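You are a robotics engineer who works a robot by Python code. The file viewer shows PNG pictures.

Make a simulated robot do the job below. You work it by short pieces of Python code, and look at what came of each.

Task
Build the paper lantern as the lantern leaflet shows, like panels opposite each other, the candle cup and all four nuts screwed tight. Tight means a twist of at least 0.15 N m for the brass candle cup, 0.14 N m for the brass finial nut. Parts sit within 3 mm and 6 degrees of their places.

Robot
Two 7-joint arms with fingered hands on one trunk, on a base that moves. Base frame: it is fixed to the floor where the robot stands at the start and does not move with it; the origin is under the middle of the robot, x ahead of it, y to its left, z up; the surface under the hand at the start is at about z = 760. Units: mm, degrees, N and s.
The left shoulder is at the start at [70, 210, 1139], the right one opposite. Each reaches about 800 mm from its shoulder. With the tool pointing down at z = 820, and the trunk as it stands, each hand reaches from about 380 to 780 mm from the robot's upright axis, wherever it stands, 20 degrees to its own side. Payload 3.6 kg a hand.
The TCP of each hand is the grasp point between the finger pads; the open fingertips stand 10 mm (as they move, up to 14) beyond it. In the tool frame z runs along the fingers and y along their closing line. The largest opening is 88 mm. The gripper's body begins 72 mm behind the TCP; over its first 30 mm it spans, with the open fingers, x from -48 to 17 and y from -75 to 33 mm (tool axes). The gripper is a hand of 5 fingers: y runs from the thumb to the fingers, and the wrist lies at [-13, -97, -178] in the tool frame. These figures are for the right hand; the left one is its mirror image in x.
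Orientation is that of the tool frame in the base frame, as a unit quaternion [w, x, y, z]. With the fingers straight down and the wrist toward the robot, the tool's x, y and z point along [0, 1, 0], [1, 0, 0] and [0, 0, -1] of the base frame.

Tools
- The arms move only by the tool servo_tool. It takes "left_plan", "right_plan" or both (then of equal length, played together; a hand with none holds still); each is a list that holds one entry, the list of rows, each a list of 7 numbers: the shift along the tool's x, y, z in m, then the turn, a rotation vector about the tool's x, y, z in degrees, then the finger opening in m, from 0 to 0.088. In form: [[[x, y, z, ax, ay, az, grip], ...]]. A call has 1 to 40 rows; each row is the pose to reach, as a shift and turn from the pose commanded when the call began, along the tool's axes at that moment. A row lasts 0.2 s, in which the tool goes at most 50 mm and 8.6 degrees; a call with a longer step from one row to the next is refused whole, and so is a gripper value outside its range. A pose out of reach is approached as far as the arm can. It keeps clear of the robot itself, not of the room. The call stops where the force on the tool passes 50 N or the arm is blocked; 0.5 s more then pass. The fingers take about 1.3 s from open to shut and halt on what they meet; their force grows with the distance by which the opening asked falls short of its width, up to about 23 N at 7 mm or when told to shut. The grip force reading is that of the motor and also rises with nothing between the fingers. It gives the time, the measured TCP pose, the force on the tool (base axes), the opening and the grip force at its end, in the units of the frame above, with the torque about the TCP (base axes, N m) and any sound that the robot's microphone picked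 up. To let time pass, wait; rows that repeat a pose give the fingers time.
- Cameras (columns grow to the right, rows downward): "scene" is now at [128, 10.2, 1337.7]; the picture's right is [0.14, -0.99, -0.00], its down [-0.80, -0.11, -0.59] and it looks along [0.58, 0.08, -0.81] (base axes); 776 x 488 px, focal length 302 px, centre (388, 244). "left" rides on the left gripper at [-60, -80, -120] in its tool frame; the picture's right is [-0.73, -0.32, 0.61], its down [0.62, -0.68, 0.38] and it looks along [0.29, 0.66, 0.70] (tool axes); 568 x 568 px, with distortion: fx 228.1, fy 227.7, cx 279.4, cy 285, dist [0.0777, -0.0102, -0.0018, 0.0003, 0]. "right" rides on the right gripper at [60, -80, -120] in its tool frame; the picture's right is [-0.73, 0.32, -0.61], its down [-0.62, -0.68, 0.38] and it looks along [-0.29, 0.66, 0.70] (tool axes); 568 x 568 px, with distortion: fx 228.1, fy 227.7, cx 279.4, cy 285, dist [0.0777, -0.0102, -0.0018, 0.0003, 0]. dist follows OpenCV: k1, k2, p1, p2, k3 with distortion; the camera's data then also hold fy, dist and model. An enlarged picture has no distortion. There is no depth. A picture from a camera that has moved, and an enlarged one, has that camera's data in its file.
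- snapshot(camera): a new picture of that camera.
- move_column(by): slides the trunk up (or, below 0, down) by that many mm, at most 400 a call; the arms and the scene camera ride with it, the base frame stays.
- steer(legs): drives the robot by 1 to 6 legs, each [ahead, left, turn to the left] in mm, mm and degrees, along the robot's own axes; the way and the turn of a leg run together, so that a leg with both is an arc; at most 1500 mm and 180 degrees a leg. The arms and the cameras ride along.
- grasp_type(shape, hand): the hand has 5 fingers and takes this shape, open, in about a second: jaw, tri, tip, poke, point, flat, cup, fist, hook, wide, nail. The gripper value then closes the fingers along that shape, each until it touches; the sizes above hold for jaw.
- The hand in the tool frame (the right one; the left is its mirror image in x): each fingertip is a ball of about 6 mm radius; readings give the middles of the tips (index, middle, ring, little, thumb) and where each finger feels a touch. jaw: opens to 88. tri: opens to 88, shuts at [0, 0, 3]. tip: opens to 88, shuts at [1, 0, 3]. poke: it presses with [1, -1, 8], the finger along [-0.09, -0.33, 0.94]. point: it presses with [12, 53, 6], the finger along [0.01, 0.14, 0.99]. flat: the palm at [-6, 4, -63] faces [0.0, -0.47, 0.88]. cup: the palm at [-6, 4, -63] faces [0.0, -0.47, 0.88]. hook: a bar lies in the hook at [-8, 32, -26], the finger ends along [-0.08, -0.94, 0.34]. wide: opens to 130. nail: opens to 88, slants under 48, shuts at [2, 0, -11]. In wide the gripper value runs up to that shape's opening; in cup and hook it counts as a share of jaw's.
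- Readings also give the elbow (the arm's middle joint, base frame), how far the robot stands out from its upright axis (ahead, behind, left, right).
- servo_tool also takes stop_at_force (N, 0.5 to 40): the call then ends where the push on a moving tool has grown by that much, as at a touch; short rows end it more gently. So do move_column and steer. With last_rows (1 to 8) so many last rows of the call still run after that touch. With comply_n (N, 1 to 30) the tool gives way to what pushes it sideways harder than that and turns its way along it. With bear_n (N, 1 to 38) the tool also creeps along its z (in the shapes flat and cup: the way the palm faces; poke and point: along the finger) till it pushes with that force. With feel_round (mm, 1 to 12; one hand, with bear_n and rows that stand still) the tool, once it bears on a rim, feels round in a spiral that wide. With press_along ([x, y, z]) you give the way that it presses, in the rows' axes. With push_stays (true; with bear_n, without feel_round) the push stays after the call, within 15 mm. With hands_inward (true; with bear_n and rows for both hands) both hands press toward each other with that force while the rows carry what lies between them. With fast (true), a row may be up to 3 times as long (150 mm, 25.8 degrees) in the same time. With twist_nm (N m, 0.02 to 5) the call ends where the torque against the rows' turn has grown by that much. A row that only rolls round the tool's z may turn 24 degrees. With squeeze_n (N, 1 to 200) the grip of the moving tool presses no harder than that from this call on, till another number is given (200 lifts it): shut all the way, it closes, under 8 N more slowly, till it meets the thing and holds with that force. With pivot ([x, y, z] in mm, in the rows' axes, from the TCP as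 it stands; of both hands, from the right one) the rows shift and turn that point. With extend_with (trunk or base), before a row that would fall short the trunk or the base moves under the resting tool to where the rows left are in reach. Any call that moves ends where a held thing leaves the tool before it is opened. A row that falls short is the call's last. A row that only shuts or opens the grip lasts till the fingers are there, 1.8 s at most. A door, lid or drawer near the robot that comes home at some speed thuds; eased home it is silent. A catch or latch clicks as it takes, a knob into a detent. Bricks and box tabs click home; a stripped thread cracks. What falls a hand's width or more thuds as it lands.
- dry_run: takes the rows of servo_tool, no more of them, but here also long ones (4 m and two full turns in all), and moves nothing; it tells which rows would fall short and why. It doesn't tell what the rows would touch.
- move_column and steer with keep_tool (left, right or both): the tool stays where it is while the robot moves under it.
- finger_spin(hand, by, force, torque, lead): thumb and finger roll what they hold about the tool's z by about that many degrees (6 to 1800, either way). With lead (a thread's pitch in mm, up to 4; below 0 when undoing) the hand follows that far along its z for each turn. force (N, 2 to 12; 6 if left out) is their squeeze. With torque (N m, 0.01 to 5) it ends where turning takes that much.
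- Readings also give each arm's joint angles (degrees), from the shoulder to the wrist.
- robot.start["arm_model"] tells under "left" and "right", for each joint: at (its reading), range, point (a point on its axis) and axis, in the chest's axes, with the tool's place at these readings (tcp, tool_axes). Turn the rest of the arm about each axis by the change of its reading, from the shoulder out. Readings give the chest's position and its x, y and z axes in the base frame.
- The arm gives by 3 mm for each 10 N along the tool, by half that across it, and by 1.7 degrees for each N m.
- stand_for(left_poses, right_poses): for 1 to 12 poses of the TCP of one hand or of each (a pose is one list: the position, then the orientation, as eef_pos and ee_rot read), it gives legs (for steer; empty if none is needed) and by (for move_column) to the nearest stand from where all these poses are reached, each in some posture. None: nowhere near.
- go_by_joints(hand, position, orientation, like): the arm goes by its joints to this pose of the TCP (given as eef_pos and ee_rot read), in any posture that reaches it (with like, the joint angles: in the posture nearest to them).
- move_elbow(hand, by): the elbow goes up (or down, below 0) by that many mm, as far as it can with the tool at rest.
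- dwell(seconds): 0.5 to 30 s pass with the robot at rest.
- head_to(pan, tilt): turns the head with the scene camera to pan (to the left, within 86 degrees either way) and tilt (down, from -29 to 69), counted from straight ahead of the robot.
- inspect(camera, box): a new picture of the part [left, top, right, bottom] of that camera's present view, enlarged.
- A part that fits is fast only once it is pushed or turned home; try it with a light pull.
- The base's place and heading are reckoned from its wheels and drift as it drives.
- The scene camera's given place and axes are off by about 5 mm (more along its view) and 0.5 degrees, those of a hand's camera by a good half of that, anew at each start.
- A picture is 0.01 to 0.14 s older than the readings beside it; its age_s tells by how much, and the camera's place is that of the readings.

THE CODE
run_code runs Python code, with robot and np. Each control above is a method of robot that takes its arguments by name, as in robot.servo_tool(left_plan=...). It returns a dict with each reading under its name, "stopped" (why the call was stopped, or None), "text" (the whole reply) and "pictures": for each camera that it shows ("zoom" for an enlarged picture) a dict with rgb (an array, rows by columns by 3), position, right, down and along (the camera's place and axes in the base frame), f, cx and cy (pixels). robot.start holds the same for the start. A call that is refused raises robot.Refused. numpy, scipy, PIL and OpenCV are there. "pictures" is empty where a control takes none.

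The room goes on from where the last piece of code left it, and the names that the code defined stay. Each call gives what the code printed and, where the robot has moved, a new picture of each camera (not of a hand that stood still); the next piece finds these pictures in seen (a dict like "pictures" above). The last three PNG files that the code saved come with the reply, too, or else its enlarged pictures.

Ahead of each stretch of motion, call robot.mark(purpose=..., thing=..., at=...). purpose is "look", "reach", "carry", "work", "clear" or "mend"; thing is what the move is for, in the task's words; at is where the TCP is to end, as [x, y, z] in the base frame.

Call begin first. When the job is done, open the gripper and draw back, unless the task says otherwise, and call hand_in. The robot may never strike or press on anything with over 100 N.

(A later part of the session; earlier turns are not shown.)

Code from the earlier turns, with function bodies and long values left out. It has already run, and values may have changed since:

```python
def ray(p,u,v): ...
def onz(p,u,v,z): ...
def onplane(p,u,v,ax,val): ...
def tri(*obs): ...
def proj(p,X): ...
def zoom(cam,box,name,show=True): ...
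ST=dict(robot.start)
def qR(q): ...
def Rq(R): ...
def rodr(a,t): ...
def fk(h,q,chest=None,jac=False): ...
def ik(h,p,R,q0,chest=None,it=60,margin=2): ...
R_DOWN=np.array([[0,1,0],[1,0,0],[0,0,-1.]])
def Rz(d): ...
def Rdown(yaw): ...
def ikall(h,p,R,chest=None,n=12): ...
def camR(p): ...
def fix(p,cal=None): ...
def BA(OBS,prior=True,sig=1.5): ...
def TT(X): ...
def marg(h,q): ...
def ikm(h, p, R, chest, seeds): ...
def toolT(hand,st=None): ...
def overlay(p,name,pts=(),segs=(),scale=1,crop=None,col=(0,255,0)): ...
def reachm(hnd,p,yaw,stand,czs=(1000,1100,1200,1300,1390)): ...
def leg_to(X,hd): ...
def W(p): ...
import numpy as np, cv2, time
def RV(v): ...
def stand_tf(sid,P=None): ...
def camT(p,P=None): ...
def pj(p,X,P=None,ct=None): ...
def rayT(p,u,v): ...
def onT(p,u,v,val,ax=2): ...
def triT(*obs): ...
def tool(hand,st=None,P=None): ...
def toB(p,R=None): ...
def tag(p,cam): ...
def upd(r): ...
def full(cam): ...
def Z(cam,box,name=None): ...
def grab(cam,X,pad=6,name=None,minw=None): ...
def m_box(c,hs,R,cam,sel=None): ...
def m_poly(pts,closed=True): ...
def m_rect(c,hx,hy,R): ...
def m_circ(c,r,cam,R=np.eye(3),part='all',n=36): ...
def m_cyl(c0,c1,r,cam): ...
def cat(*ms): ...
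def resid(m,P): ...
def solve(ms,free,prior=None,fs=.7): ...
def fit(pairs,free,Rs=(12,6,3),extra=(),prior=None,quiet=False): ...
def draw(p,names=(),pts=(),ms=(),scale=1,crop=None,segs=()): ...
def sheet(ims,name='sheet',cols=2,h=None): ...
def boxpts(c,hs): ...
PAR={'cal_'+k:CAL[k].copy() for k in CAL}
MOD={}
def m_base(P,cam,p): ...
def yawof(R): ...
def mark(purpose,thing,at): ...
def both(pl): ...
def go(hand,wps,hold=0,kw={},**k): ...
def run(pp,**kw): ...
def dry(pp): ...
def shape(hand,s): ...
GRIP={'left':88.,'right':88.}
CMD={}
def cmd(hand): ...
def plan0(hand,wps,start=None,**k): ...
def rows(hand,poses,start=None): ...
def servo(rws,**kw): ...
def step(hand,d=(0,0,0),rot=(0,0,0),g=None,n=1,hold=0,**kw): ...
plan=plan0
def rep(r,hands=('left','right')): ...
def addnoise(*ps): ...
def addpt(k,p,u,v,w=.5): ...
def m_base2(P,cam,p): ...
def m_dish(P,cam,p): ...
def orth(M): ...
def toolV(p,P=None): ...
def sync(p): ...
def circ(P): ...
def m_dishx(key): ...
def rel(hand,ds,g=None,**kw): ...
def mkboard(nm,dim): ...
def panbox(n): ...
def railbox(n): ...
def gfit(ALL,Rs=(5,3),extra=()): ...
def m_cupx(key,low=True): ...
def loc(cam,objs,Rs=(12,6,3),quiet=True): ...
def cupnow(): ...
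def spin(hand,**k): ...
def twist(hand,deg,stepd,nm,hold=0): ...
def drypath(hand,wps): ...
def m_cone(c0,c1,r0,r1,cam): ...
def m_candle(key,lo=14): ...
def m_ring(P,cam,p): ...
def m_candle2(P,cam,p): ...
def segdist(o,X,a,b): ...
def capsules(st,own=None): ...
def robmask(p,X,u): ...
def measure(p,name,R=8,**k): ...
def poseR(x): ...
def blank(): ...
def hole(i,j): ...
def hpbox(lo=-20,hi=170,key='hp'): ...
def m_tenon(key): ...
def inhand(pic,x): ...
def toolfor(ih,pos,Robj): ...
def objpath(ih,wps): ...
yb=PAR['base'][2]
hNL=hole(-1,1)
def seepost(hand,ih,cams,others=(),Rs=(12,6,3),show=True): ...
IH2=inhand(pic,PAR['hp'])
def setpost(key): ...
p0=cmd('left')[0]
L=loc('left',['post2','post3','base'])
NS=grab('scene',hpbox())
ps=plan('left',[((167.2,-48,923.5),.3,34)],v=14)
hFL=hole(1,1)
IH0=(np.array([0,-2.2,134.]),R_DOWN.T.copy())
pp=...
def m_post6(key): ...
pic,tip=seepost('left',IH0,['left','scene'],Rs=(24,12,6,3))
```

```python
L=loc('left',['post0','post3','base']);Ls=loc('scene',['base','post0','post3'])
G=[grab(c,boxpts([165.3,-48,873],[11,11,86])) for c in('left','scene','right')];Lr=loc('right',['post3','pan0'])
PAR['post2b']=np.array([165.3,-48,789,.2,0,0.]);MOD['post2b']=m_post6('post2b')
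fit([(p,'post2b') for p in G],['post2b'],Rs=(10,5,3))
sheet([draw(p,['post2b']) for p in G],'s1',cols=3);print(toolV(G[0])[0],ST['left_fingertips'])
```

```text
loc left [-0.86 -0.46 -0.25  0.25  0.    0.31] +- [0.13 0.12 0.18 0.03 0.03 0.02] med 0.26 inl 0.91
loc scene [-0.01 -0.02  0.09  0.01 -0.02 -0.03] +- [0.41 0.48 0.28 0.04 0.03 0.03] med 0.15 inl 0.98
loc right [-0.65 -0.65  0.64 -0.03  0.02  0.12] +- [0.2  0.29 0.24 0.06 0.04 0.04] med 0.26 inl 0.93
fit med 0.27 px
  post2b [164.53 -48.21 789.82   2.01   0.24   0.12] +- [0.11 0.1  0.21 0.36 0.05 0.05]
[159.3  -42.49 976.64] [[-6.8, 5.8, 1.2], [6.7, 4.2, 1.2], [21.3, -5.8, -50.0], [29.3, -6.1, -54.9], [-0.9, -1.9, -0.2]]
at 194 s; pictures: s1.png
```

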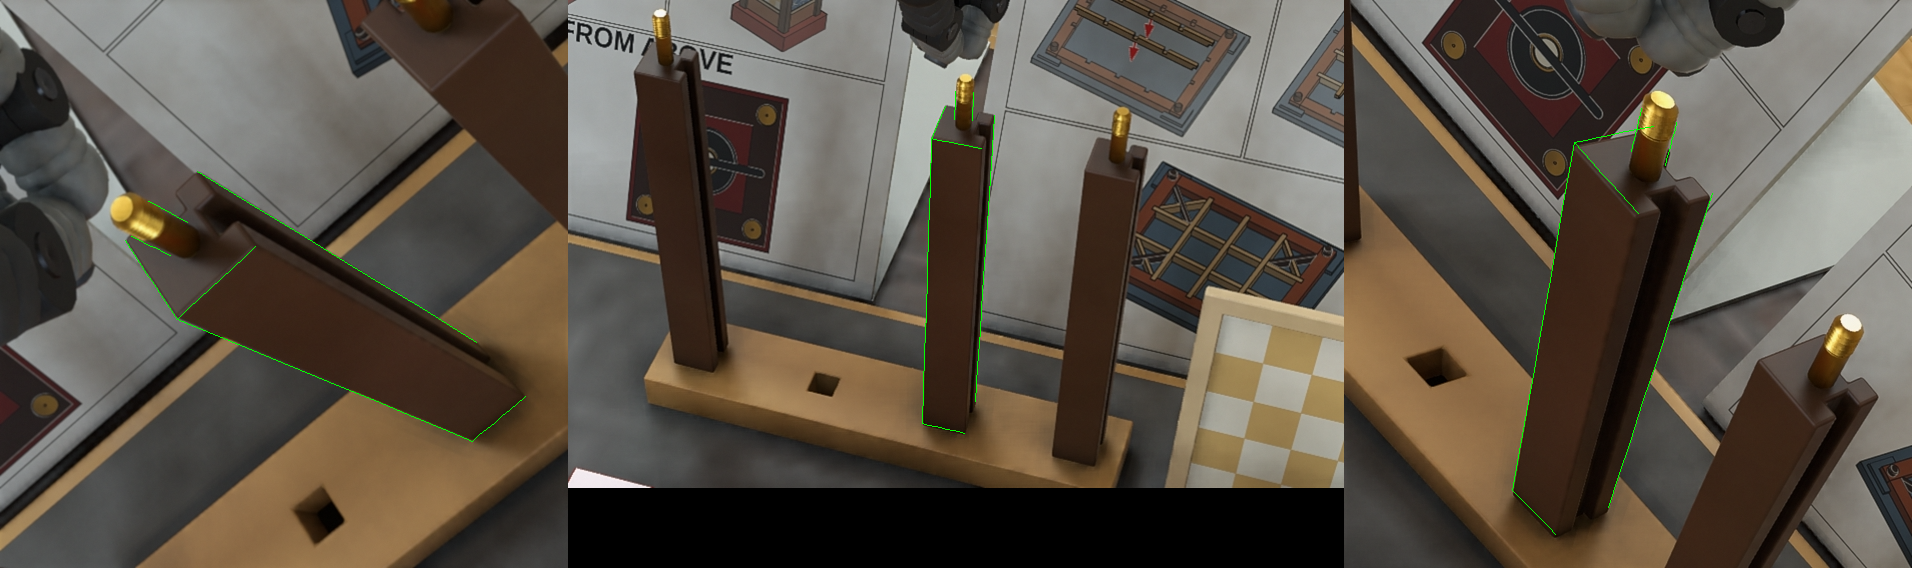

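```python
sync(G[0]);GRIP['left']=6
mark('mend','post',(166,-48.1,923))
p0,R0_=cmd('left')
ps=[(p0+[1,-1,1],R0_,30)]+plan('left',[((165.8,-48.1,966),1,36),((165.8,-48.1,922),1,34)],v=16,rnd=4,start=(p0+[1,-1,1],R0_))
ps=[(p,R,max(g,30)) for p,R,g in ps]
r=run({'left':ps+[(ps[-1][0],ps[-1][1],3)]*3},squeeze_n=14);print(ST['left_fingertips'])
r=go('left',[((165.8,-48.1,950),None,None)],v=8,kw=dict(stop_at_force=8))
L=loc('left',['post0','post3']);P,R=toolV(L['post3']);print(P)
Lr=loc('right',['post3','pan0']);Ls=loc('scene',['base','post0','post3'])
PAR['hp']=np.r_[P+[-2,0,-132.5],1,0,0]
H1=[grab('left',hpbox()),grab('right',hpbox()),grab('scene',hpbox())]
fit([(p,'hp') for p in H1],['hp'],Rs=(20,10,5,3))
sheet([draw(p,['hp']) for p in H1],'s1',cols=3)
```

```text
visual-cmd [ 1.37 -1.2   0.24] [ 0.2  -0.12 -0.07]
t 198.0 stopped: None
  > left_mean force: [0.29, -0.11, -0.02]
  > left_touch: [[-7.1, 6.0, 3.0], [7.6, 7.3, 2.9], -, -, [0.2, -11.3, 2.0]]
  > right_mean force: [-0.18, -0.26, 0.07]
  > left joints allow a turn about the tool's z of: [90.0, -80.0]
  left T [165.82 -46.29 920.7 ] yaw 1.5 z [-0.001, 0.002, -1.0] F [ 0.21 -0.6   0.  ] M [-0.01 -0.07 -0.03] w 12.9 gf 13.6 q [92.0, 25.9, -101.0, 88.5, 58.2, -60.5, 65.4] chest z 1147.0
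   read-cmd [ 0.02  1.81 -1.3   0.09  0.07  0.46]
[[-6.6, 9.6, 3.1], [6.9, 10.3, 2.7], [21.2, -5.8, -50.7], [29.9, -7.3, -55.5], [-0.1, -14.9, 1.8]]
t 199.8 stopped: None
  > left_touch: [[-7.3, 7.5, 3.0], [7.4, 7.7, 2.5], -, -, [-0.7, -10.5, 2.1]]
  > left joints allow a turn about the tool's z of: [90.0, -80.0]
  left T [162.59 -48.23 948.6 ] yaw 1.5 z [-0.003, 0.0, -1.0] F [-0.35 -0.41 -0.2 ] M [-0.03 -0.03  0.03] w 12.8 gf 13.7 q [94.3, 26.3, -99.1, 89.4, 60.9, -63.1, 63.8] chest z 1147.0
   read-cmd [-3.21 -0.13 -1.4   0.03  0.16  0.46]
loc left [ 0.76 -0.78  1.44  0.19  0.04 -0.08] +- [0.18 0.12 0.32 0.04 0.06 0.05] med 0.17 inl 0.93
[164.64 -47.85 948.95]
loc right [-1.46  0.3   0.5  -0.1   0.03  0.03] +- [0.2  0.29 0.25 0.06 0.05 0.04] med 0.27 inl 0.92
loc scene [ 0.23 -0.07  0.22  0.01 -0.01 -0.02] +- [0.41 0.48 0.28 0.04 0.03 0.03] med 0.16 inl 0.98
fit med 0.23 px
  hp [161.21 -47.17 816.17  -0.26   0.74   0.4 ] +- [0.12 0.11 0.28 0.56 0.08 0.08]
at 200 s; pictures: scene, left, s1.png
```

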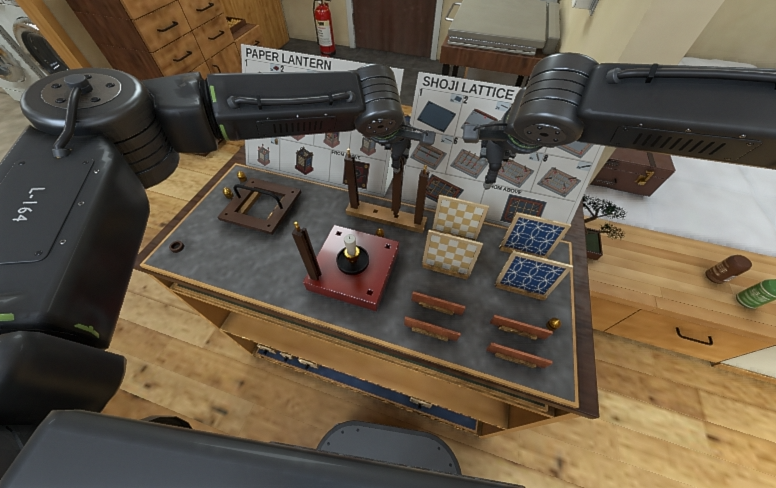

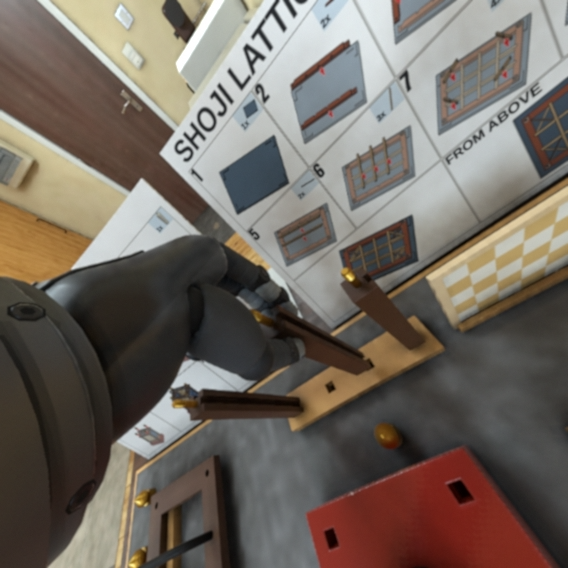

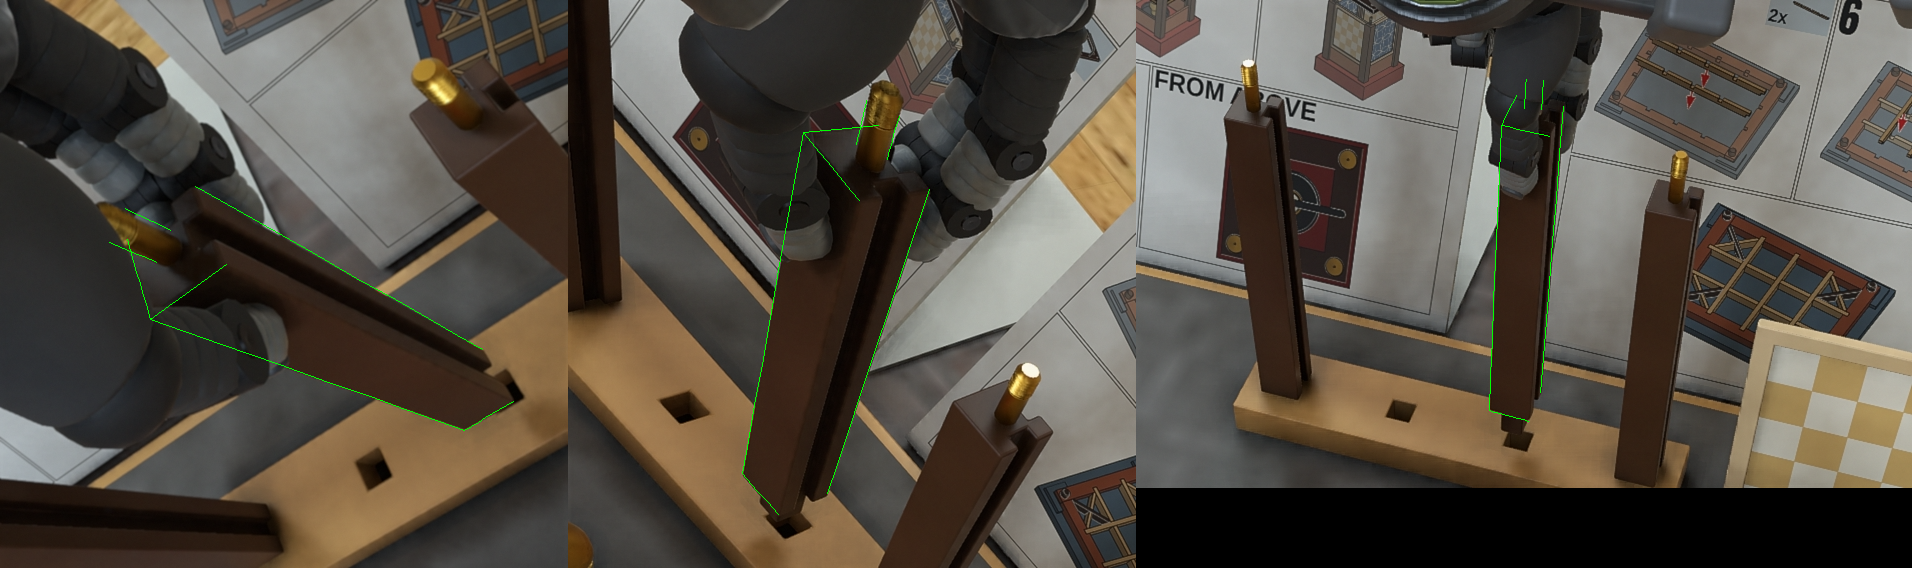

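```python
PAR['hp'][3]=.6
IH=inhand(H1[0],PAR['hp']);sync(H1[0])
mark('carry','post',hFL+[0,0,133])
pp={'left':plan('left',objpath(IH,[((155,-42,846),yb-4),(hFL+[4,-4,46],yb-86),(hFL+[0,0,40],yb-90),(hFL+[0,0,24],yb-90)]),v=26,w=7,rnd=6)}
dry(pp);r=run(pp)
pic,tip=seepost('left',IH,['left','scene']);print(hFL-tip)
```

```text
visual-cmd [-1.16  0.25 -1.05] [-0.05 -0.05  0.24]
dry: every row is in reach
left fingertips at the last pose, as now bent (base frame): [[489.0, 51.0, 964.0], [502.0, 55.0, 964.0], [510.0, 75.0, 1022.0], [519.0, 79.0, 1025.0], [486.0, 77.0, 965.0]]
t 203.7 stopped: None
  > left_touch: [[-6.3, 6.4, 3.1], [7.7, 7.3, 3.1], -, -, [-0.4, -11.7, 1.9]]
  > left joints allow a turn about the tool's z of: [20.0, -190.0]
  left T [ 57.72  52.55 967.4 ] yaw -88.8 z [-0.017, -0.007, -1.0] F [-0.49  0.7   0.3 ] M [ 0.02 -0.01  0.01] w 12.8 gf 14.0 q [88.6, 46.2, -89.6, 82.7, 123.6, -73.6, -67.5] chest z 1154.4
   read-cmd [-0.54 -0.4   1.4   0.02  0.2   0.18]
loc left [ 0.2  -0.01 -0.36  0.01 -0.01 -0.03] +- [0.37 0.36 0.28 0.06 0.06 0.06] med 0.25 inl 0.97
loc scene [ 0.25 -0.05  0.07 -0.01  0.   -0.02] +- [0.49 0.49 0.44 0.04 0.04 0.06] med 0.14 inl 0.99
predicted [ 57.17  54.49 836.24 -89.34  -0.11   0.03]
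fit med 0.09 px
  hp [ 58.55  54.62 835.26 -90.79   0.28  -0.25] +- [0.06 0.06 0.15 0.51 0.04 0.04]
tip [ 58.63  54.7  818.46] tool [ 58.28  52.24 969.04]
[-1.39  0.76 -9.26]
at 204 s; pictures: scene, left, s1.png
```

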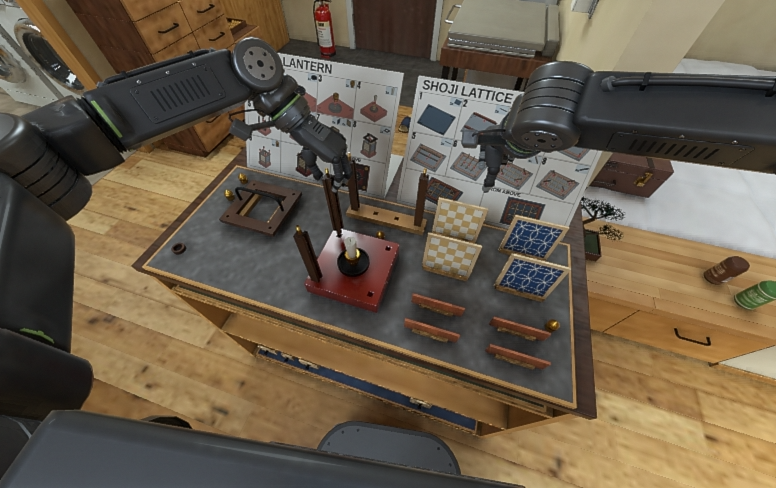

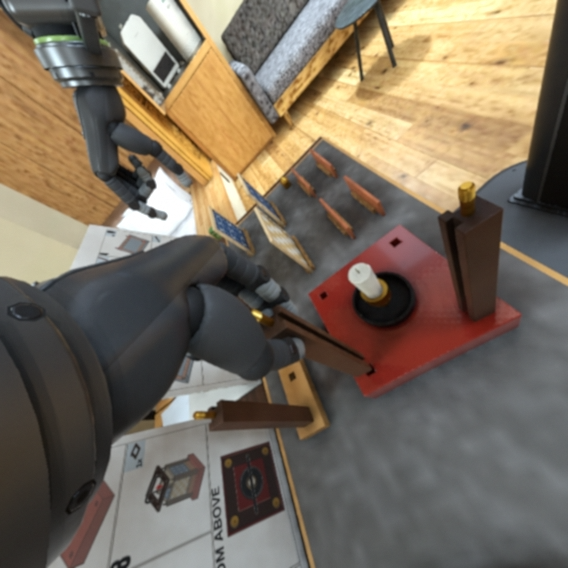

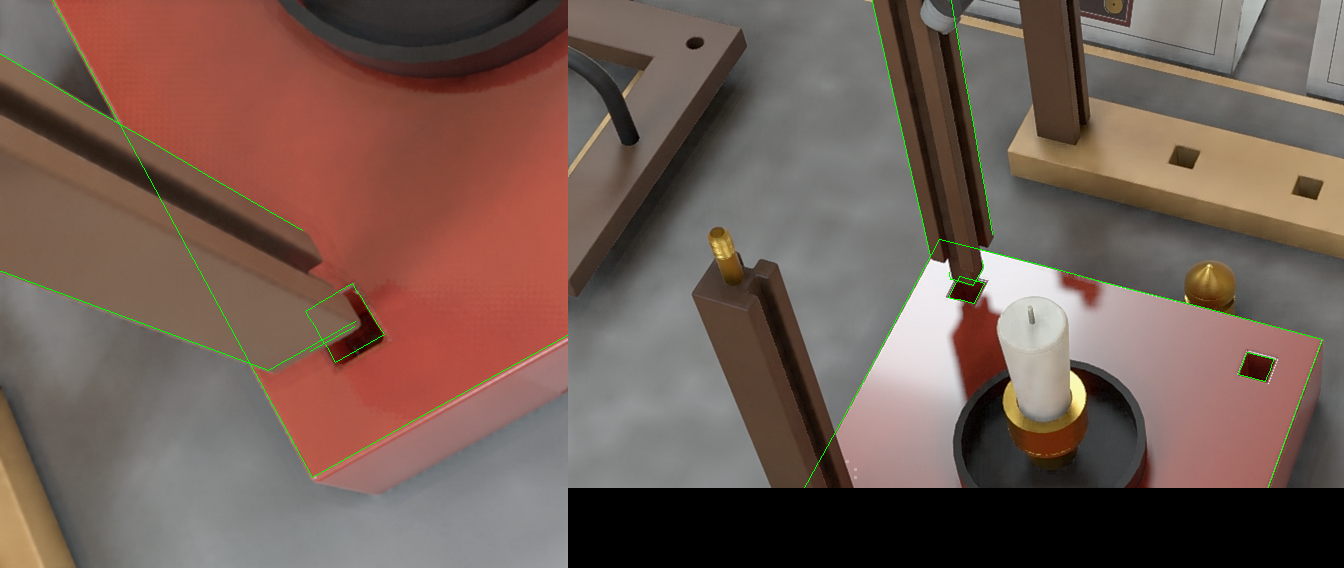

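```python
def insert_post(hand,pic,tip,hxy,cams):
    ih=inhand(pic,PAR['hp']);sync(pic);d=hxy-tip;z0=d[2]
    zs=[z0*.35,z0*.7,z0,z0-2.5,z0-6,z0-10,z0-13.5,z0-16,z0-18.5,z0-20]
    r=rel(hand,[(d[0],d[1],z) for z in zs],stop_at_force=6)
    pic,tip=seepost(hand,ih,cams);print('off',hxy-PAR['hp'][:3]);return pic,tip
pic,tip=insert_post('left',pic,tip,hFL,['left','scene'])
```

```text
visual-cmd [ 0.02 -0.71  3.04] [-0.11  0.03  0.27]
t 206.3 stopped: stopped in row 10 (left hand): the force on the tool changed by as much as was asked; the commanded pose now lies on the row's line, as far along as the tool got
  > left_touch: [[-7.5, 7.1, 3.3], [7.0, 7.3, 3.0], -, -, [-0.7, -11.3, 1.7]]
  > left joints allow a turn about the tool's z of: [30.0, -190.0]
  > stopped in row 10 (left hand): the force on the tool changed by as much as was asked; the commanded pose now lies on the row's line, as far along as the tool got
  left T [ 56.07  54.19 943.7 ] yaw -88.8 z [-0.017, -0.005, -1.0] F [0.29 0.53 1.8 ] M [ 0.01 -0.04 -0.02] w 12.9 gf 14.4 q [85.8, 46.5, -89.5, 82.8, 122.3, -71.9, -68.9] chest z 1154.4
loc left [-1.31  0.05 -1.18  0.03 -0.14 -0.03] +- [0.36 0.34 0.27 0.06 0.06 0.06] med 0.30 inl 0.96
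loc scene [ 0.26 -0.11 -0.19  0.02 -0.01 -0.01] +- [0.49 0.49 0.44 0.04 0.04 0.06] med 0.14 inl 0.98
predicted [ 56.68  56.3  810.54 -90.83   0.3   -0.2 ]
fit med 0.14 px
  hp [ 57.27  55.91 811.2  -91.47   0.1   -0.47] +- [0.06 0.07 0.16 0.55 0.05 0.04]
tip [ 57.41  55.94 794.4 ] tool [ 56.51  53.87 944.31]
off [-0.04 -0.45 -1.99]
at 206 s; pictures: scene, left, s1.png
```

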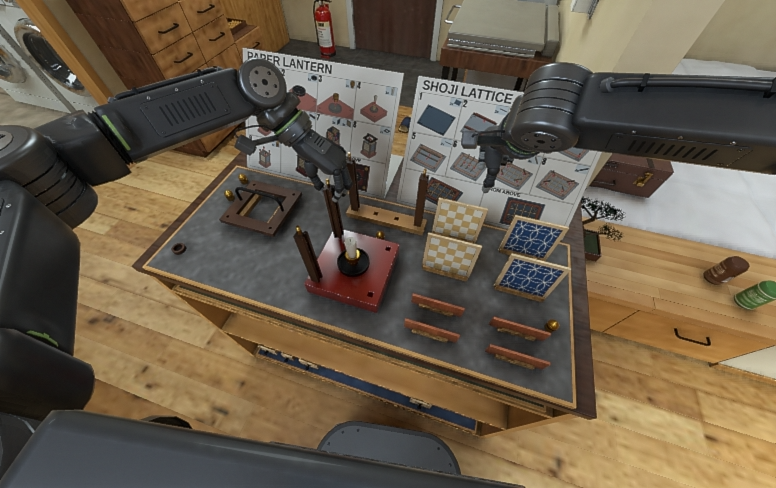

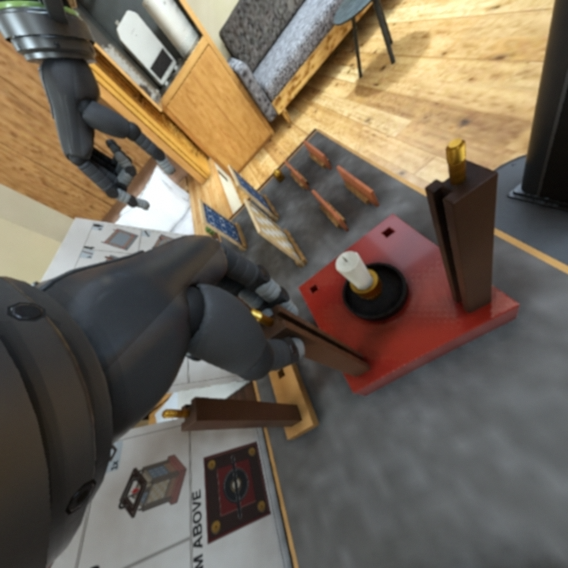

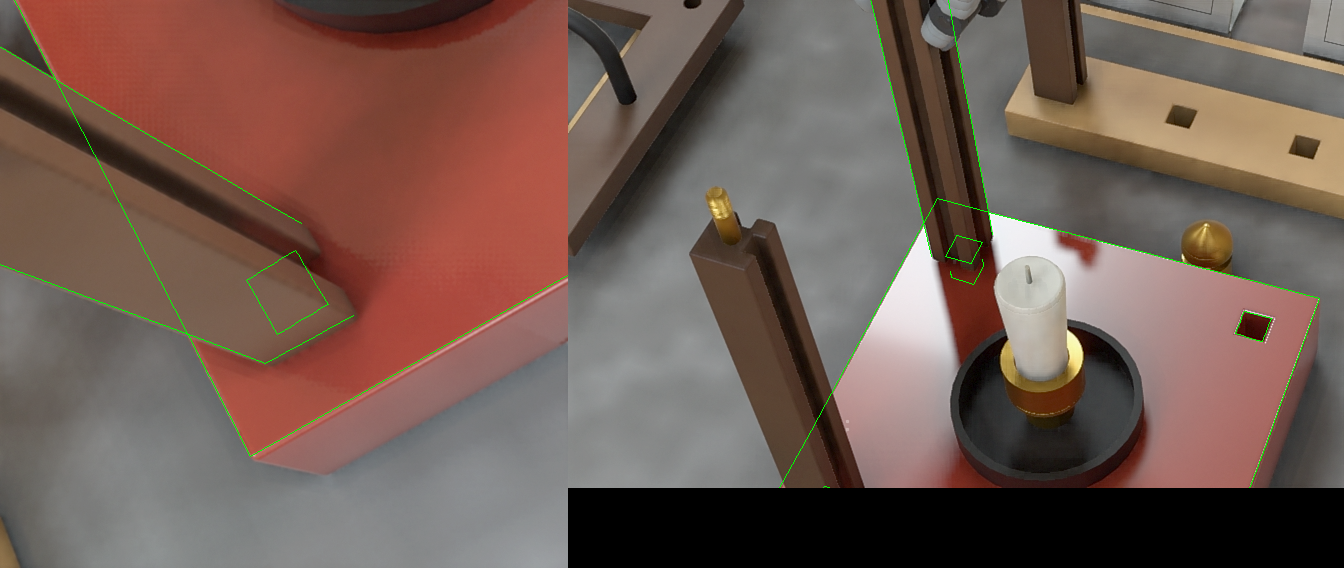

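```python
setpost('FL')
p0,R0_=cmd('left')
mark('clear','post',(110,150,1020))
st=(p0+[0,0,1],R0_)
ps=[(p0+[0,0,1],R0_,36)];GRIP['left']=36
ps+=plan('left',[(p0+[0,0,62],None,36),((110,150,1020),0,36)],v=34,w=7.5,rnd=8,start=st)
r=run({'left':ps})
mark('reach','post',(166.5,-102,922))
shape('right','tri')
pp={'right':plan('right',[((160,-112,992),1,38),((166.5,-102,982),.4,36),((166.5,-102,955),.4,36)],v=30,rnd=8)}
dry(pp);r=run(pp)
L=loc('right',['post3','pan0','pan1']);print(toolV(L['post3'])[0])
sheet([draw(L['post3'],['post3'])],'s1')
```

```text
t 210.1 stopped: None
  > left joints allow a turn about the tool's z of: [80.0, -90.0]
  left T [ 108.2   151.28 1017.2 ] yaw -0.1 z [0.002, -0.006, -1.0] F [0.58 0.75 0.6 ] M [ 0.05 -0.01  0.  ] w 35.6 gf 0.1 q [105.5, 56.7, -103.5, 97.9, 77.5, -56.6, 36.5] chest z 1156.4
   read-cmd [-1.8   1.28 -2.8  -0.35 -0.11 -0.12]
t 211.0 stopped: None
  right T [ 131.25 -210.01  999.1 ] yaw 14.8 z [-0.001, 0.004, -1.0] F [-0.23 -0.34 -0.4 ] M [0. 0. 0.] w 84.5 gf 0.0 q [109.3, 38.1, -109.7, 109.0, 65.6, -63.9, 74.8] chest z 1156.4
[[7.7, 49.2, 2.3], [-7.6, 44.8, 3.6], [-21.2, -6.2, -47.1], [-30.8, -6.5, -51.7], [0.1, -50.8, 1.1]]
dry: every row is in reach
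right fingertips at the last pose, as now bent (base frame): [[691.0, -23.0, 954.0], [692.0, -38.0, 952.0], [649.0, -68.0, 1003.0], [651.0, -78.0, 1008.0], [600.0, -63.0, 955.0]]
t 213.2 stopped: None
  > right joints allow a turn about the tool's z of: [50.0, -110.0]
  right T [ 167.77 -100.94  955.4 ] yaw 0.1 z [-0.001, 0.002, -1.0] F [ 0.06 -0.44  0.9 ] M [-0.02  0.02 -0.02] w 35.5 gf 0.1 q [101.7, 12.2, -110.4, 83.2, 65.0, -69.2, 89.7] chest z 1156.0
   read-cmd [ 1.27  1.06  0.4   0.09  0.07 -0.27]
loc right [-1.22 -1.5  -1.99  0.12  0.09  0.1 ] +- [0.15 0.1  0.17 0.03 0.05 0.03] med 0.43 inl 0.77
[ 168.   -100.76  956.38]
at 213 s; pictures: scene, right, left, s1.png
```

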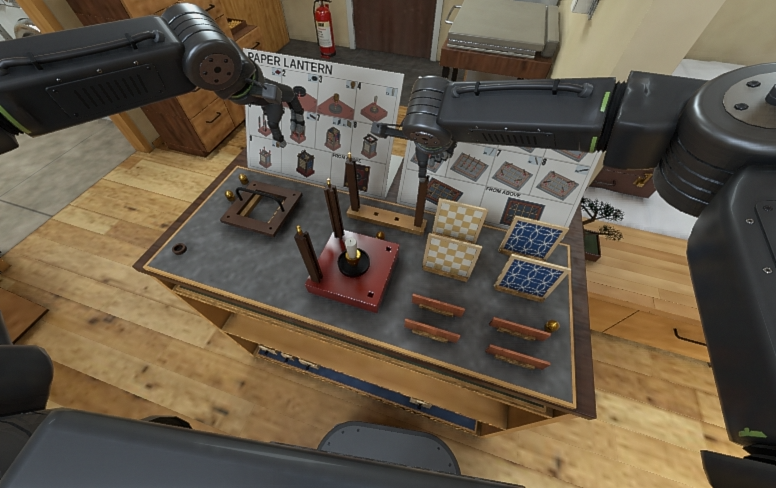

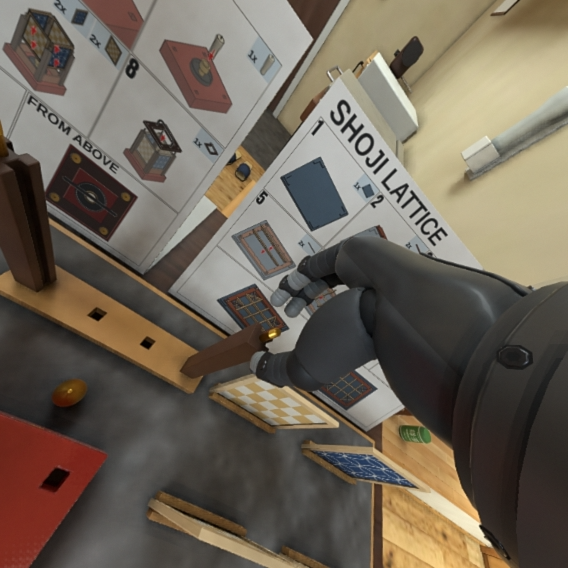

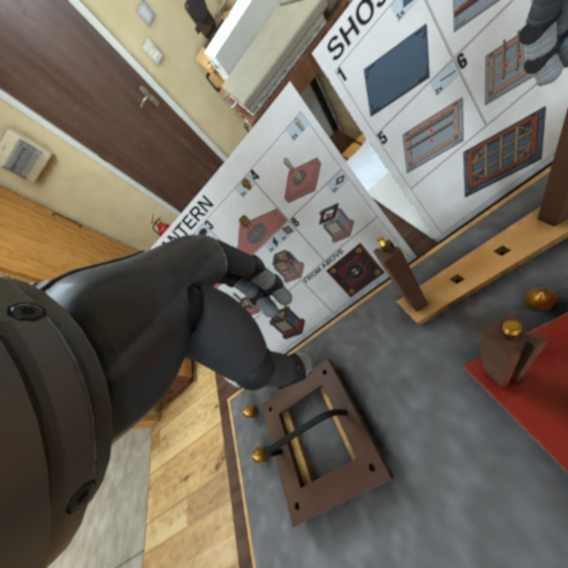

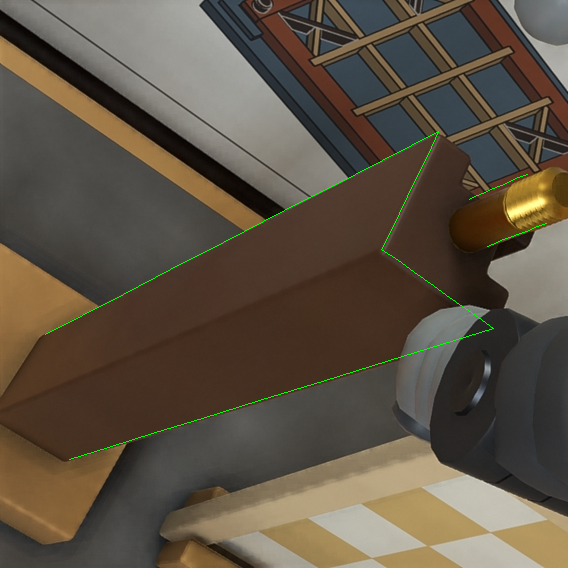

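```python
sync(L['post3'])
ps=plan('right',[((166.5,-102.1,922),.4,34)],v=14)
r=run({'right':ps+[(ps[-1][0],ps[-1][1],3)]*3},squeeze_n=14);print(ST['right_fingertips'])
hNR=hole(-1,-1);mark('carry','post',hNR+[0,0,133])
r=go('right',[((166.5,-102.1,950),None,None)],v=8,kw=dict(stop_at_force=8))
L=loc('right',['pan0','pan1','base']);P,R=toolV(L['pan0']);print(P)
Ls=loc('scene',['base','post0','pan0'])
PAR['hp']=np.r_[P+[-2,0,-132.5],.4,0,0]
H1=[grab('right',hpbox()),grab('scene',hpbox())]
fit([(p,'hp') for p in H1],['hp'],Rs=(20,10,5,3),prior={'hp':(PAR['hp'].copy(),[4,4,1,1,2,2])})
sheet([draw(p,['hp']) for p in H1],'s1',cols=3)
```

```text
visual-cmd [1.5  1.24 1.38] [ 0.12 -0.26 -0.27]
t 216.4 stopped: None
  > left_mean force: [0.08, 0.09, -0.47]
  > right_mean force: [0.25, 0.13, -0.35]
  > right_touch: [[6.5, 7.5, 3.7], [-7.9, 7.8, 2.0], -, -, [-0.1, -9.7, 2.2]]
  > right joints allow a turn about the tool's z of: [60.0, -110.0]
  right T [ 166.84 -101.15  919.7 ] yaw 0.7 z [0.0, 0.0, -1.0] F [ 1.1  -0.49  0.4 ] M [-0.01  0.04  0.01] w 13.2 gf 13.6 q [98.5, 11.6, -112.8, 82.7, 61.7, -66.6, 92.1] chest z 1156.8
   read-cmd [ 0.34  0.95 -2.3  -0.    0.    0.3 ]
[[6.5, 11.4, 2.7], [-8.0, 11.2, 3.4], [-20.8, -6.3, -51.0], [-29.8, -7.1, -55.7], [0.6, -13.6, 2.1]]
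t 218.4 stopped: None
  > right_touch: [[6.5, 8.3, 3.1], [-7.1, 7.9, 2.7], -, -, [0.4, -10.2, 2.2]]
  > right joints allow a turn about the tool's z of: [50.0, -110.0]
  right T [ 167.12 -101.57  948.8 ] yaw 0.7 z [0.0, 0.0, -1.0] F [-0.08 -0.82  0.6 ] M [-0.   -0.01 -0.02] w 13.3 gf 14.3 q [100.9, 12.5, -110.6, 83.6, 64.2, -68.8, 89.8] chest z 1156.8
   read-cmd [ 0.62  0.53 -1.2  -0.    0.    0.3 ]
loc right [-0.28  0.77 -0.58  0.24  0.03  0.06] +- [0.29 0.21 0.17 0.04 0.05 0.04] med 0.48 inl 0.72
[ 166.42 -102.94  949.15]
loc scene [ 0.52  0.29  1.03 -0.01 -0.06  0.16] +- [0.44 0.48 0.25 0.04 0.04 0.02] med 0.36 inl 0.97
fit med 0.27 px
  hp [ 163.57 -101.71  817.67    1.97    0.43    0.39] +- [0.12 0.09 0.22 0.4  0.06 0.08]
at 218 s; pictures: scene, right, s1.png
```

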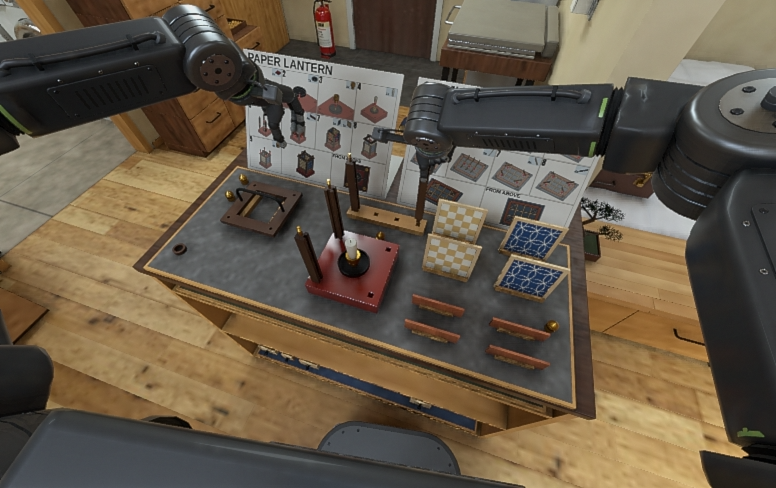

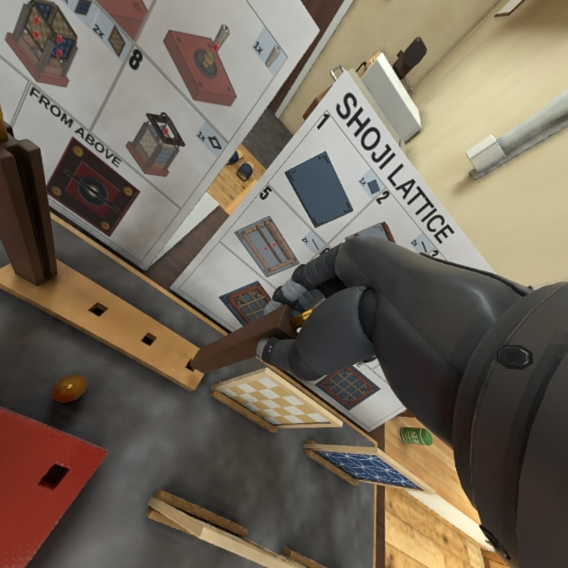

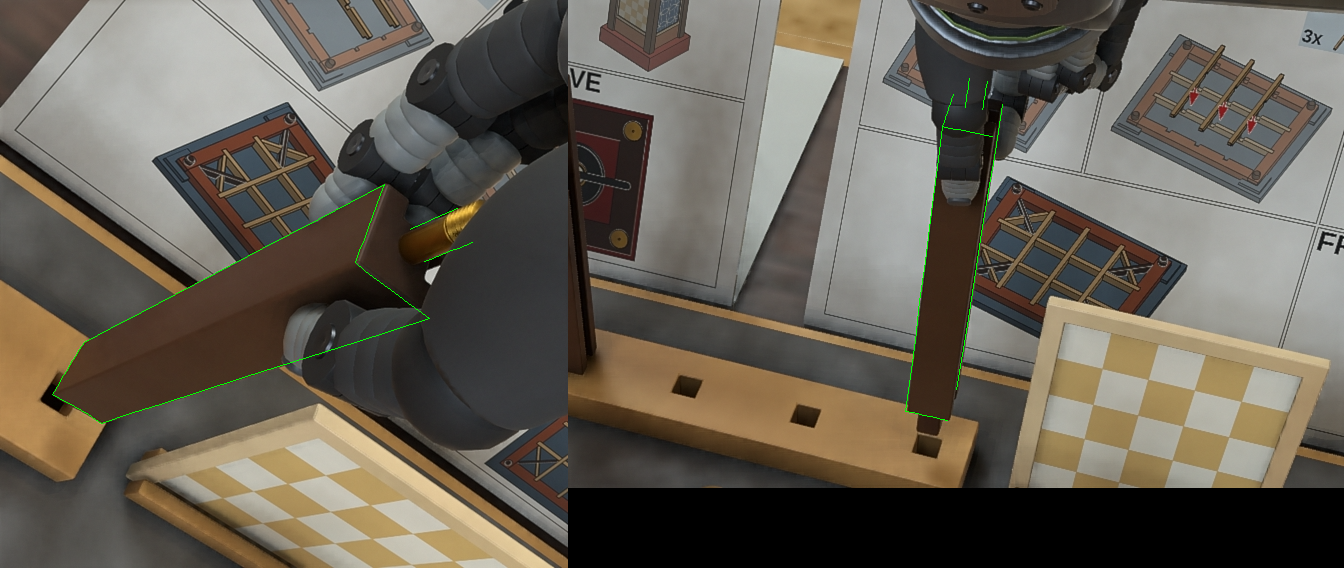

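```python
PAR['hp'][3]=1.2
IH=inhand(H1[0],PAR['hp']);sync(H1[0])
pp={'right':plan('right',objpath(IH,[((155,-98,846),yb+4),(hNR+[8,-3,46],yb+86),(hNR+[0,0,40],yb+90),(hNR+[0,0,24],yb+90)]),v=28,w=7,rnd=6)}
dry(pp);r=run(pp)
pic,tip=seepost('right',IH,['right','scene']);print(hNR-tip)
```

```text
visual-cmd [-0.08 -0.84 -0.85] [ 0.16 -0.12  0.33]
dry: every row is in reach
right fingertips at the last pose, as now bent (base frame): [[410.0, -72.0, 963.0], [424.0, -67.0, 963.0], [442.0, -79.0, 1021.0], [451.0, -76.0, 1026.0], [425.0, -94.0, 964.0]]
t 222.1 stopped: None
  > right_touch: [[7.1, 7.5, 3.9], [-6.5, 7.2, 3.3], -, -, [0.5, -10.0, 2.8]]
  > right joints allow a turn about the tool's z of: [130.0, -100.0]
  right T [-58.62 -59.78 964.6 ] yaw 89.8 z [-0.002, 0.014, -1.0] F [ 0.66 -0.23 -0.6 ] M [0.01 0.01 0.  ] w 12.3 gf 9.8 q [102.6, 23.5, -105.3, 116.1, 85.6, -39.0, 16.6] chest z 1155.0
   read-cmd [-0.6  -0.09 -0.1   0.32  0.37 -0.1 ]
loc right [-0.06 -0.86 -0.7   0.05 -0.    0.01] +- [0.37 0.35 0.3  0.06 0.06 0.06] med 0.17 inl 0.96
loc scene [ 0.28 -0.11 -0.53  0.03 -0.01 -0.02] +- [0.49 0.49 0.46 0.04 0.04 0.06] med 0.23 inl 0.93
predicted [-60.22 -60.11 835.11  90.27   0.37   0.39]
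fit med 0.26 px
  hp [-61.38 -61.14 835.44  91.51  -0.1    0.67] +- [0.06 0.06 0.19 0.33 0.04 0.04]
tip [-61.58 -61.17 818.64] tool [-59.05 -59.02 966.61]
[ 3.29 -0.47 -9.44]
at 222 s; pictures: scene, right, s1.png
```

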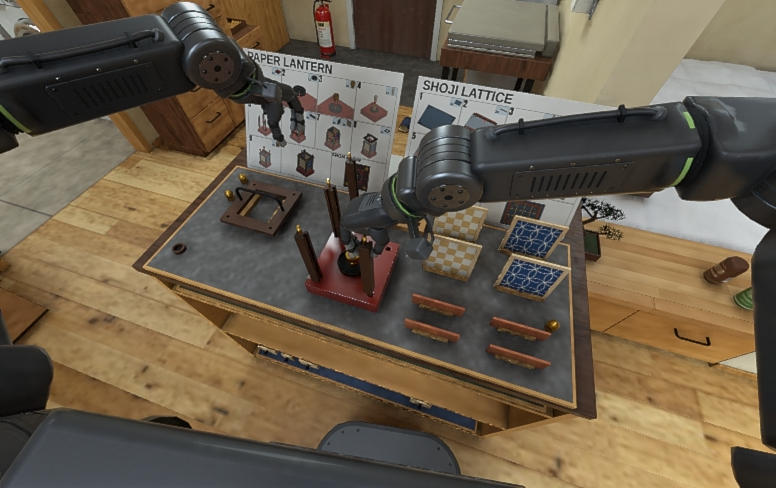

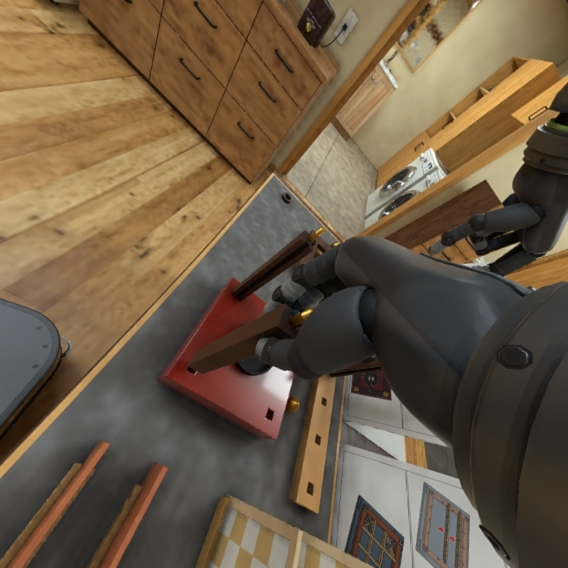

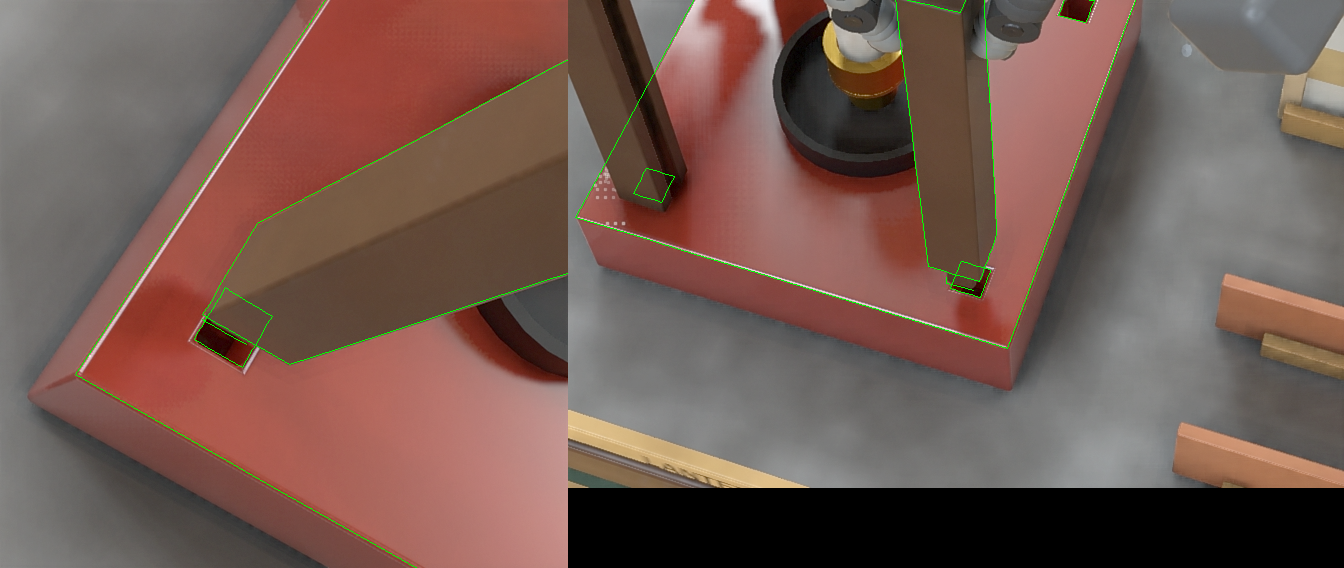

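```python
pic,tip=insert_post('right',pic,tip,hNR,['right','scene'])
```

```text
visual-cmd [-1.03  0.68  1.91] [ 0.37  0.39 -0.12]
t 224.8 stopped: stopped in row 10 (right hand): the force on the tool changed by as much as was asked; the commanded pose now lies on the row's line, as far along as the tool got
  > right_touch: [[7.9, 8.9, 3.4], [-6.2, 8.8, 2.6], -, -, [1.0, -10.7, 2.2]]
  > right joints allow a turn about the tool's z of: [130.0, -100.0]
  > stopped in row 10 (right hand): the force on the tool changed by as much as was asked; the commanded pose now lies on the row's line, as far along as the tool got
  right T [-54.69 -57.66 941.  ] yaw 89.8 z [0.0, 0.014, -1.0] F [-0.31  0.32  2.6 ] M [0. 0. 0.] w 12.9 gf 14.4 q [100.0, 22.7, -107.8, 114.8, 81.7, -36.7, 17.2] chest z 1156.8
loc right [-1.03 -1.51 -1.25  0.1  -0.07  0.04] +- [0.36 0.33 0.28 0.06 0.06 0.06] med 0.23 inl 0.92
loc scene [ 0.24 -0.1  -0.59  0.04 -0.01 -0.03] +- [0.49 0.49 0.48 0.04 0.04 0.06] med 0.27 inl 0.90
predicted [-57.59 -60.08 809.88  91.51  -0.09   0.58]
fit med 0.25 px
  hp [-58.47 -61.94 810.99  92.08  -0.86   0.74] +- [0.06 0.06 0.18 0.32 0.04 0.04]
tip [-58.68 -62.2  794.19] tool [-55.47 -58.   941.05]
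off [ 0.18  0.3  -1.78]
at 225 s; pictures: scene, right, s1.png
```

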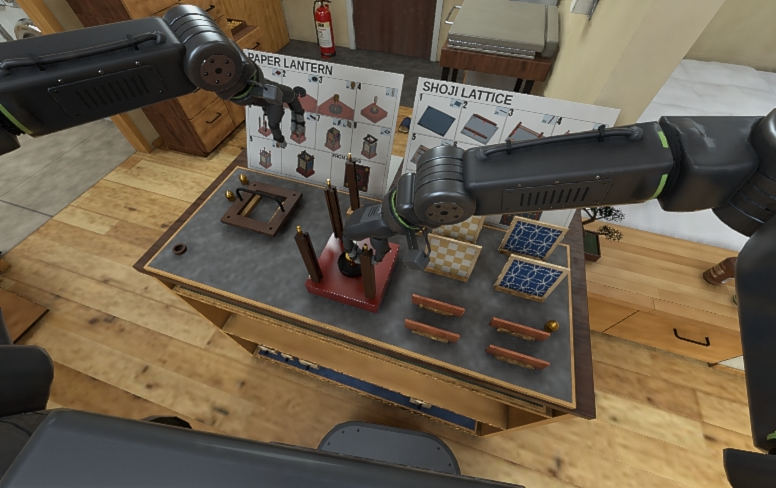

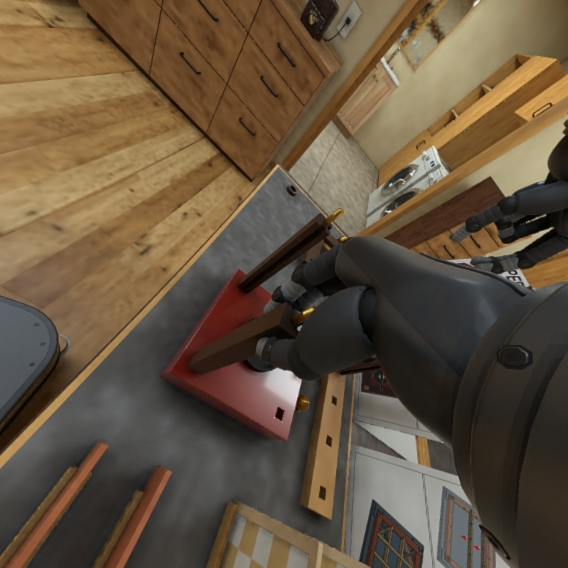

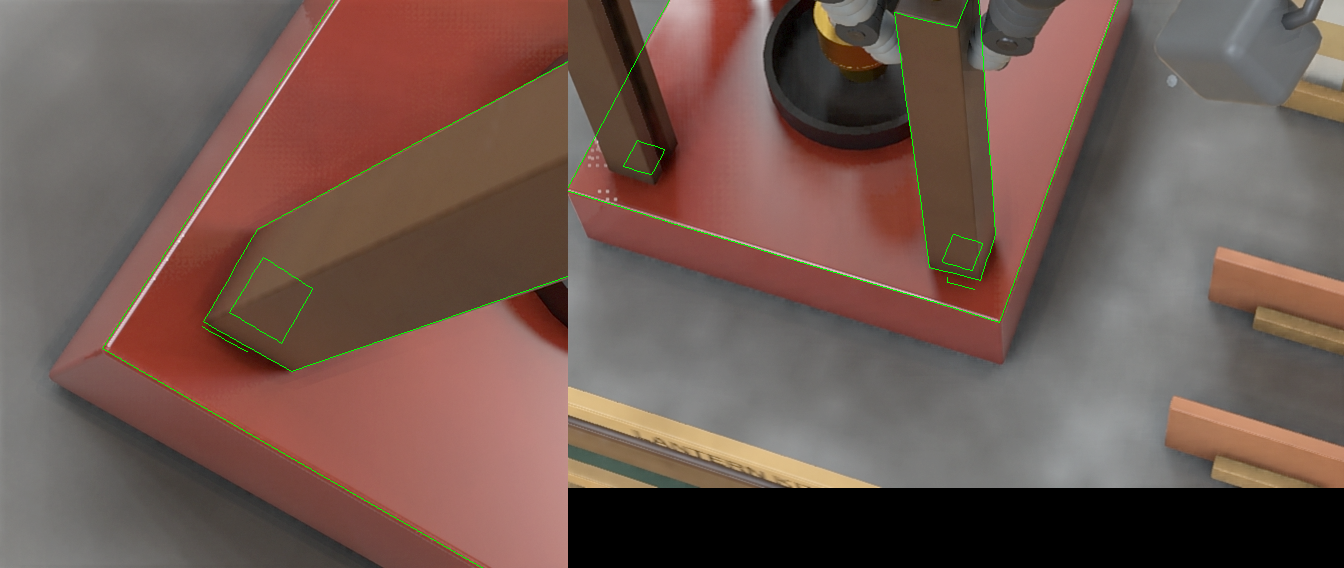

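```python
setpost('NR')
p0,R0_=cmd('right')
mark('clear','post',p0+[0,0,125])
r=rel('right',[(0,0,1,36)])
def column(by,**k):
    z0=ST['chest position'][2];r=upd(robot.move_column(by=by,**k));rep(r)
    for h in('left','right'):CMD[h]=tool(h)
    return r
r=column(125)
pl={'right':([((-40,-200,1050),45,30),((-28,-345,960),5,26),((-28.2,-354.4,850),.4,24)],dict(rnd=25,w=7)),
    'left':([((150,85,1040),70,36),((164.7,61,990),90.4,36),((164.7,61,956),90.4,36)],dict(rnd=10,w=7))}
pp=both(pl);print(len(pp['left']));dry(pp)
drypath('left',pl['left'][0]+[((164.7,61,922),90.4,36),((164.7,61,980),90.4,36),((110,-10,990),0,36),((58,-61,985),-90,36),((58,-61,940),-90,36)])
drypath('right',pl['right'][0]+[((-28.2,-354.4,800),.4,24),((-28.2,-354.4,900),.4,24),((0,-150,1010),60,24),((0,-61,1010),90,24),((0,-61,838),90,24),((0,-61,1010),90,24),((-83,-354,900),0,24),((-83,-354,800),0,24),((-83,-354,900),0,24),((-58,-3,1010),0,24),((-58,-3,838),0,24)])
blank()
```

```text
t 225.7 stopped: None
  > right joints allow a turn about the tool's z of: [130.0, -100.0]
  right T [-54.25 -59.41 940.4 ] yaw 89.8 z [-0.002, 0.014, -1.0] F [-0.32  0.01  1.2 ] M [ 0.03  0.01 -0.04] w 20.4 gf 0.0 q [100.0, 22.8, -107.8, 114.8, 81.8, -36.8, 17.1] chest z 1156.9
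   read-cmd [ 0.44 -1.75 -1.6   0.02  0.11  0.  ]
t 227.9 stopped: None
  left T [ 108.26  151.47 1142.9 ] yaw -0.3 z [0.0, -0.007, -1.0] F [0.26 0.44 0.1 ] M [0.   0.   0.03] w 35.6 gf 0.1 q [106.7, 56.4, -105.5, 97.9, 77.8, -55.6, 36.8] chest z 1282.0
  right T [ -54.05  -59.16 1064.4 ] yaw 89.8 z [-0.004, 0.013, -1.0] F [-0.45 -0.37  0.4 ] M [-0.   -0.01 -0.03] w 36.1 gf 0.1 q [99.9, 22.8, -107.9, 114.7, 81.8, -36.7, 17.0] chest z 1282.0
17
dry: every row is in reach
left fingertips at the last pose, as now bent (base frame): [[591.0, 131.0, 953.0], [577.0, 125.0, 954.0], [574.0, 93.0, 1004.0], [565.0, 89.0, 1009.0], [599.0, 82.0, 955.0]]
right fingertips at the last pose, as now bent (base frame): [[565.0, -336.0, 850.0], [571.0, -351.0, 850.0], [547.0, -372.0, 900.0], [549.0, -382.0, 905.0], [522.0, -360.0, 851.0]]
left 18 ['every row is in reach']
right 35 ["right hand would fall short: row 28, 29, 30, 31, 32, 33, 34, 35 (row 28: the arm would meet the robot's body; short by 25.0 mm and 0.0 degrees; another posture of the arm reaches the last pose; with extend_with the robot looks for a place from which the rows are in reach)"]
    row 28 [ -75.89 -254.11  931.31] 0
    row 28 [ -75.89 -254.11  931.31] 0
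at 228 s; pictures: scene, right, left, blank.png
```

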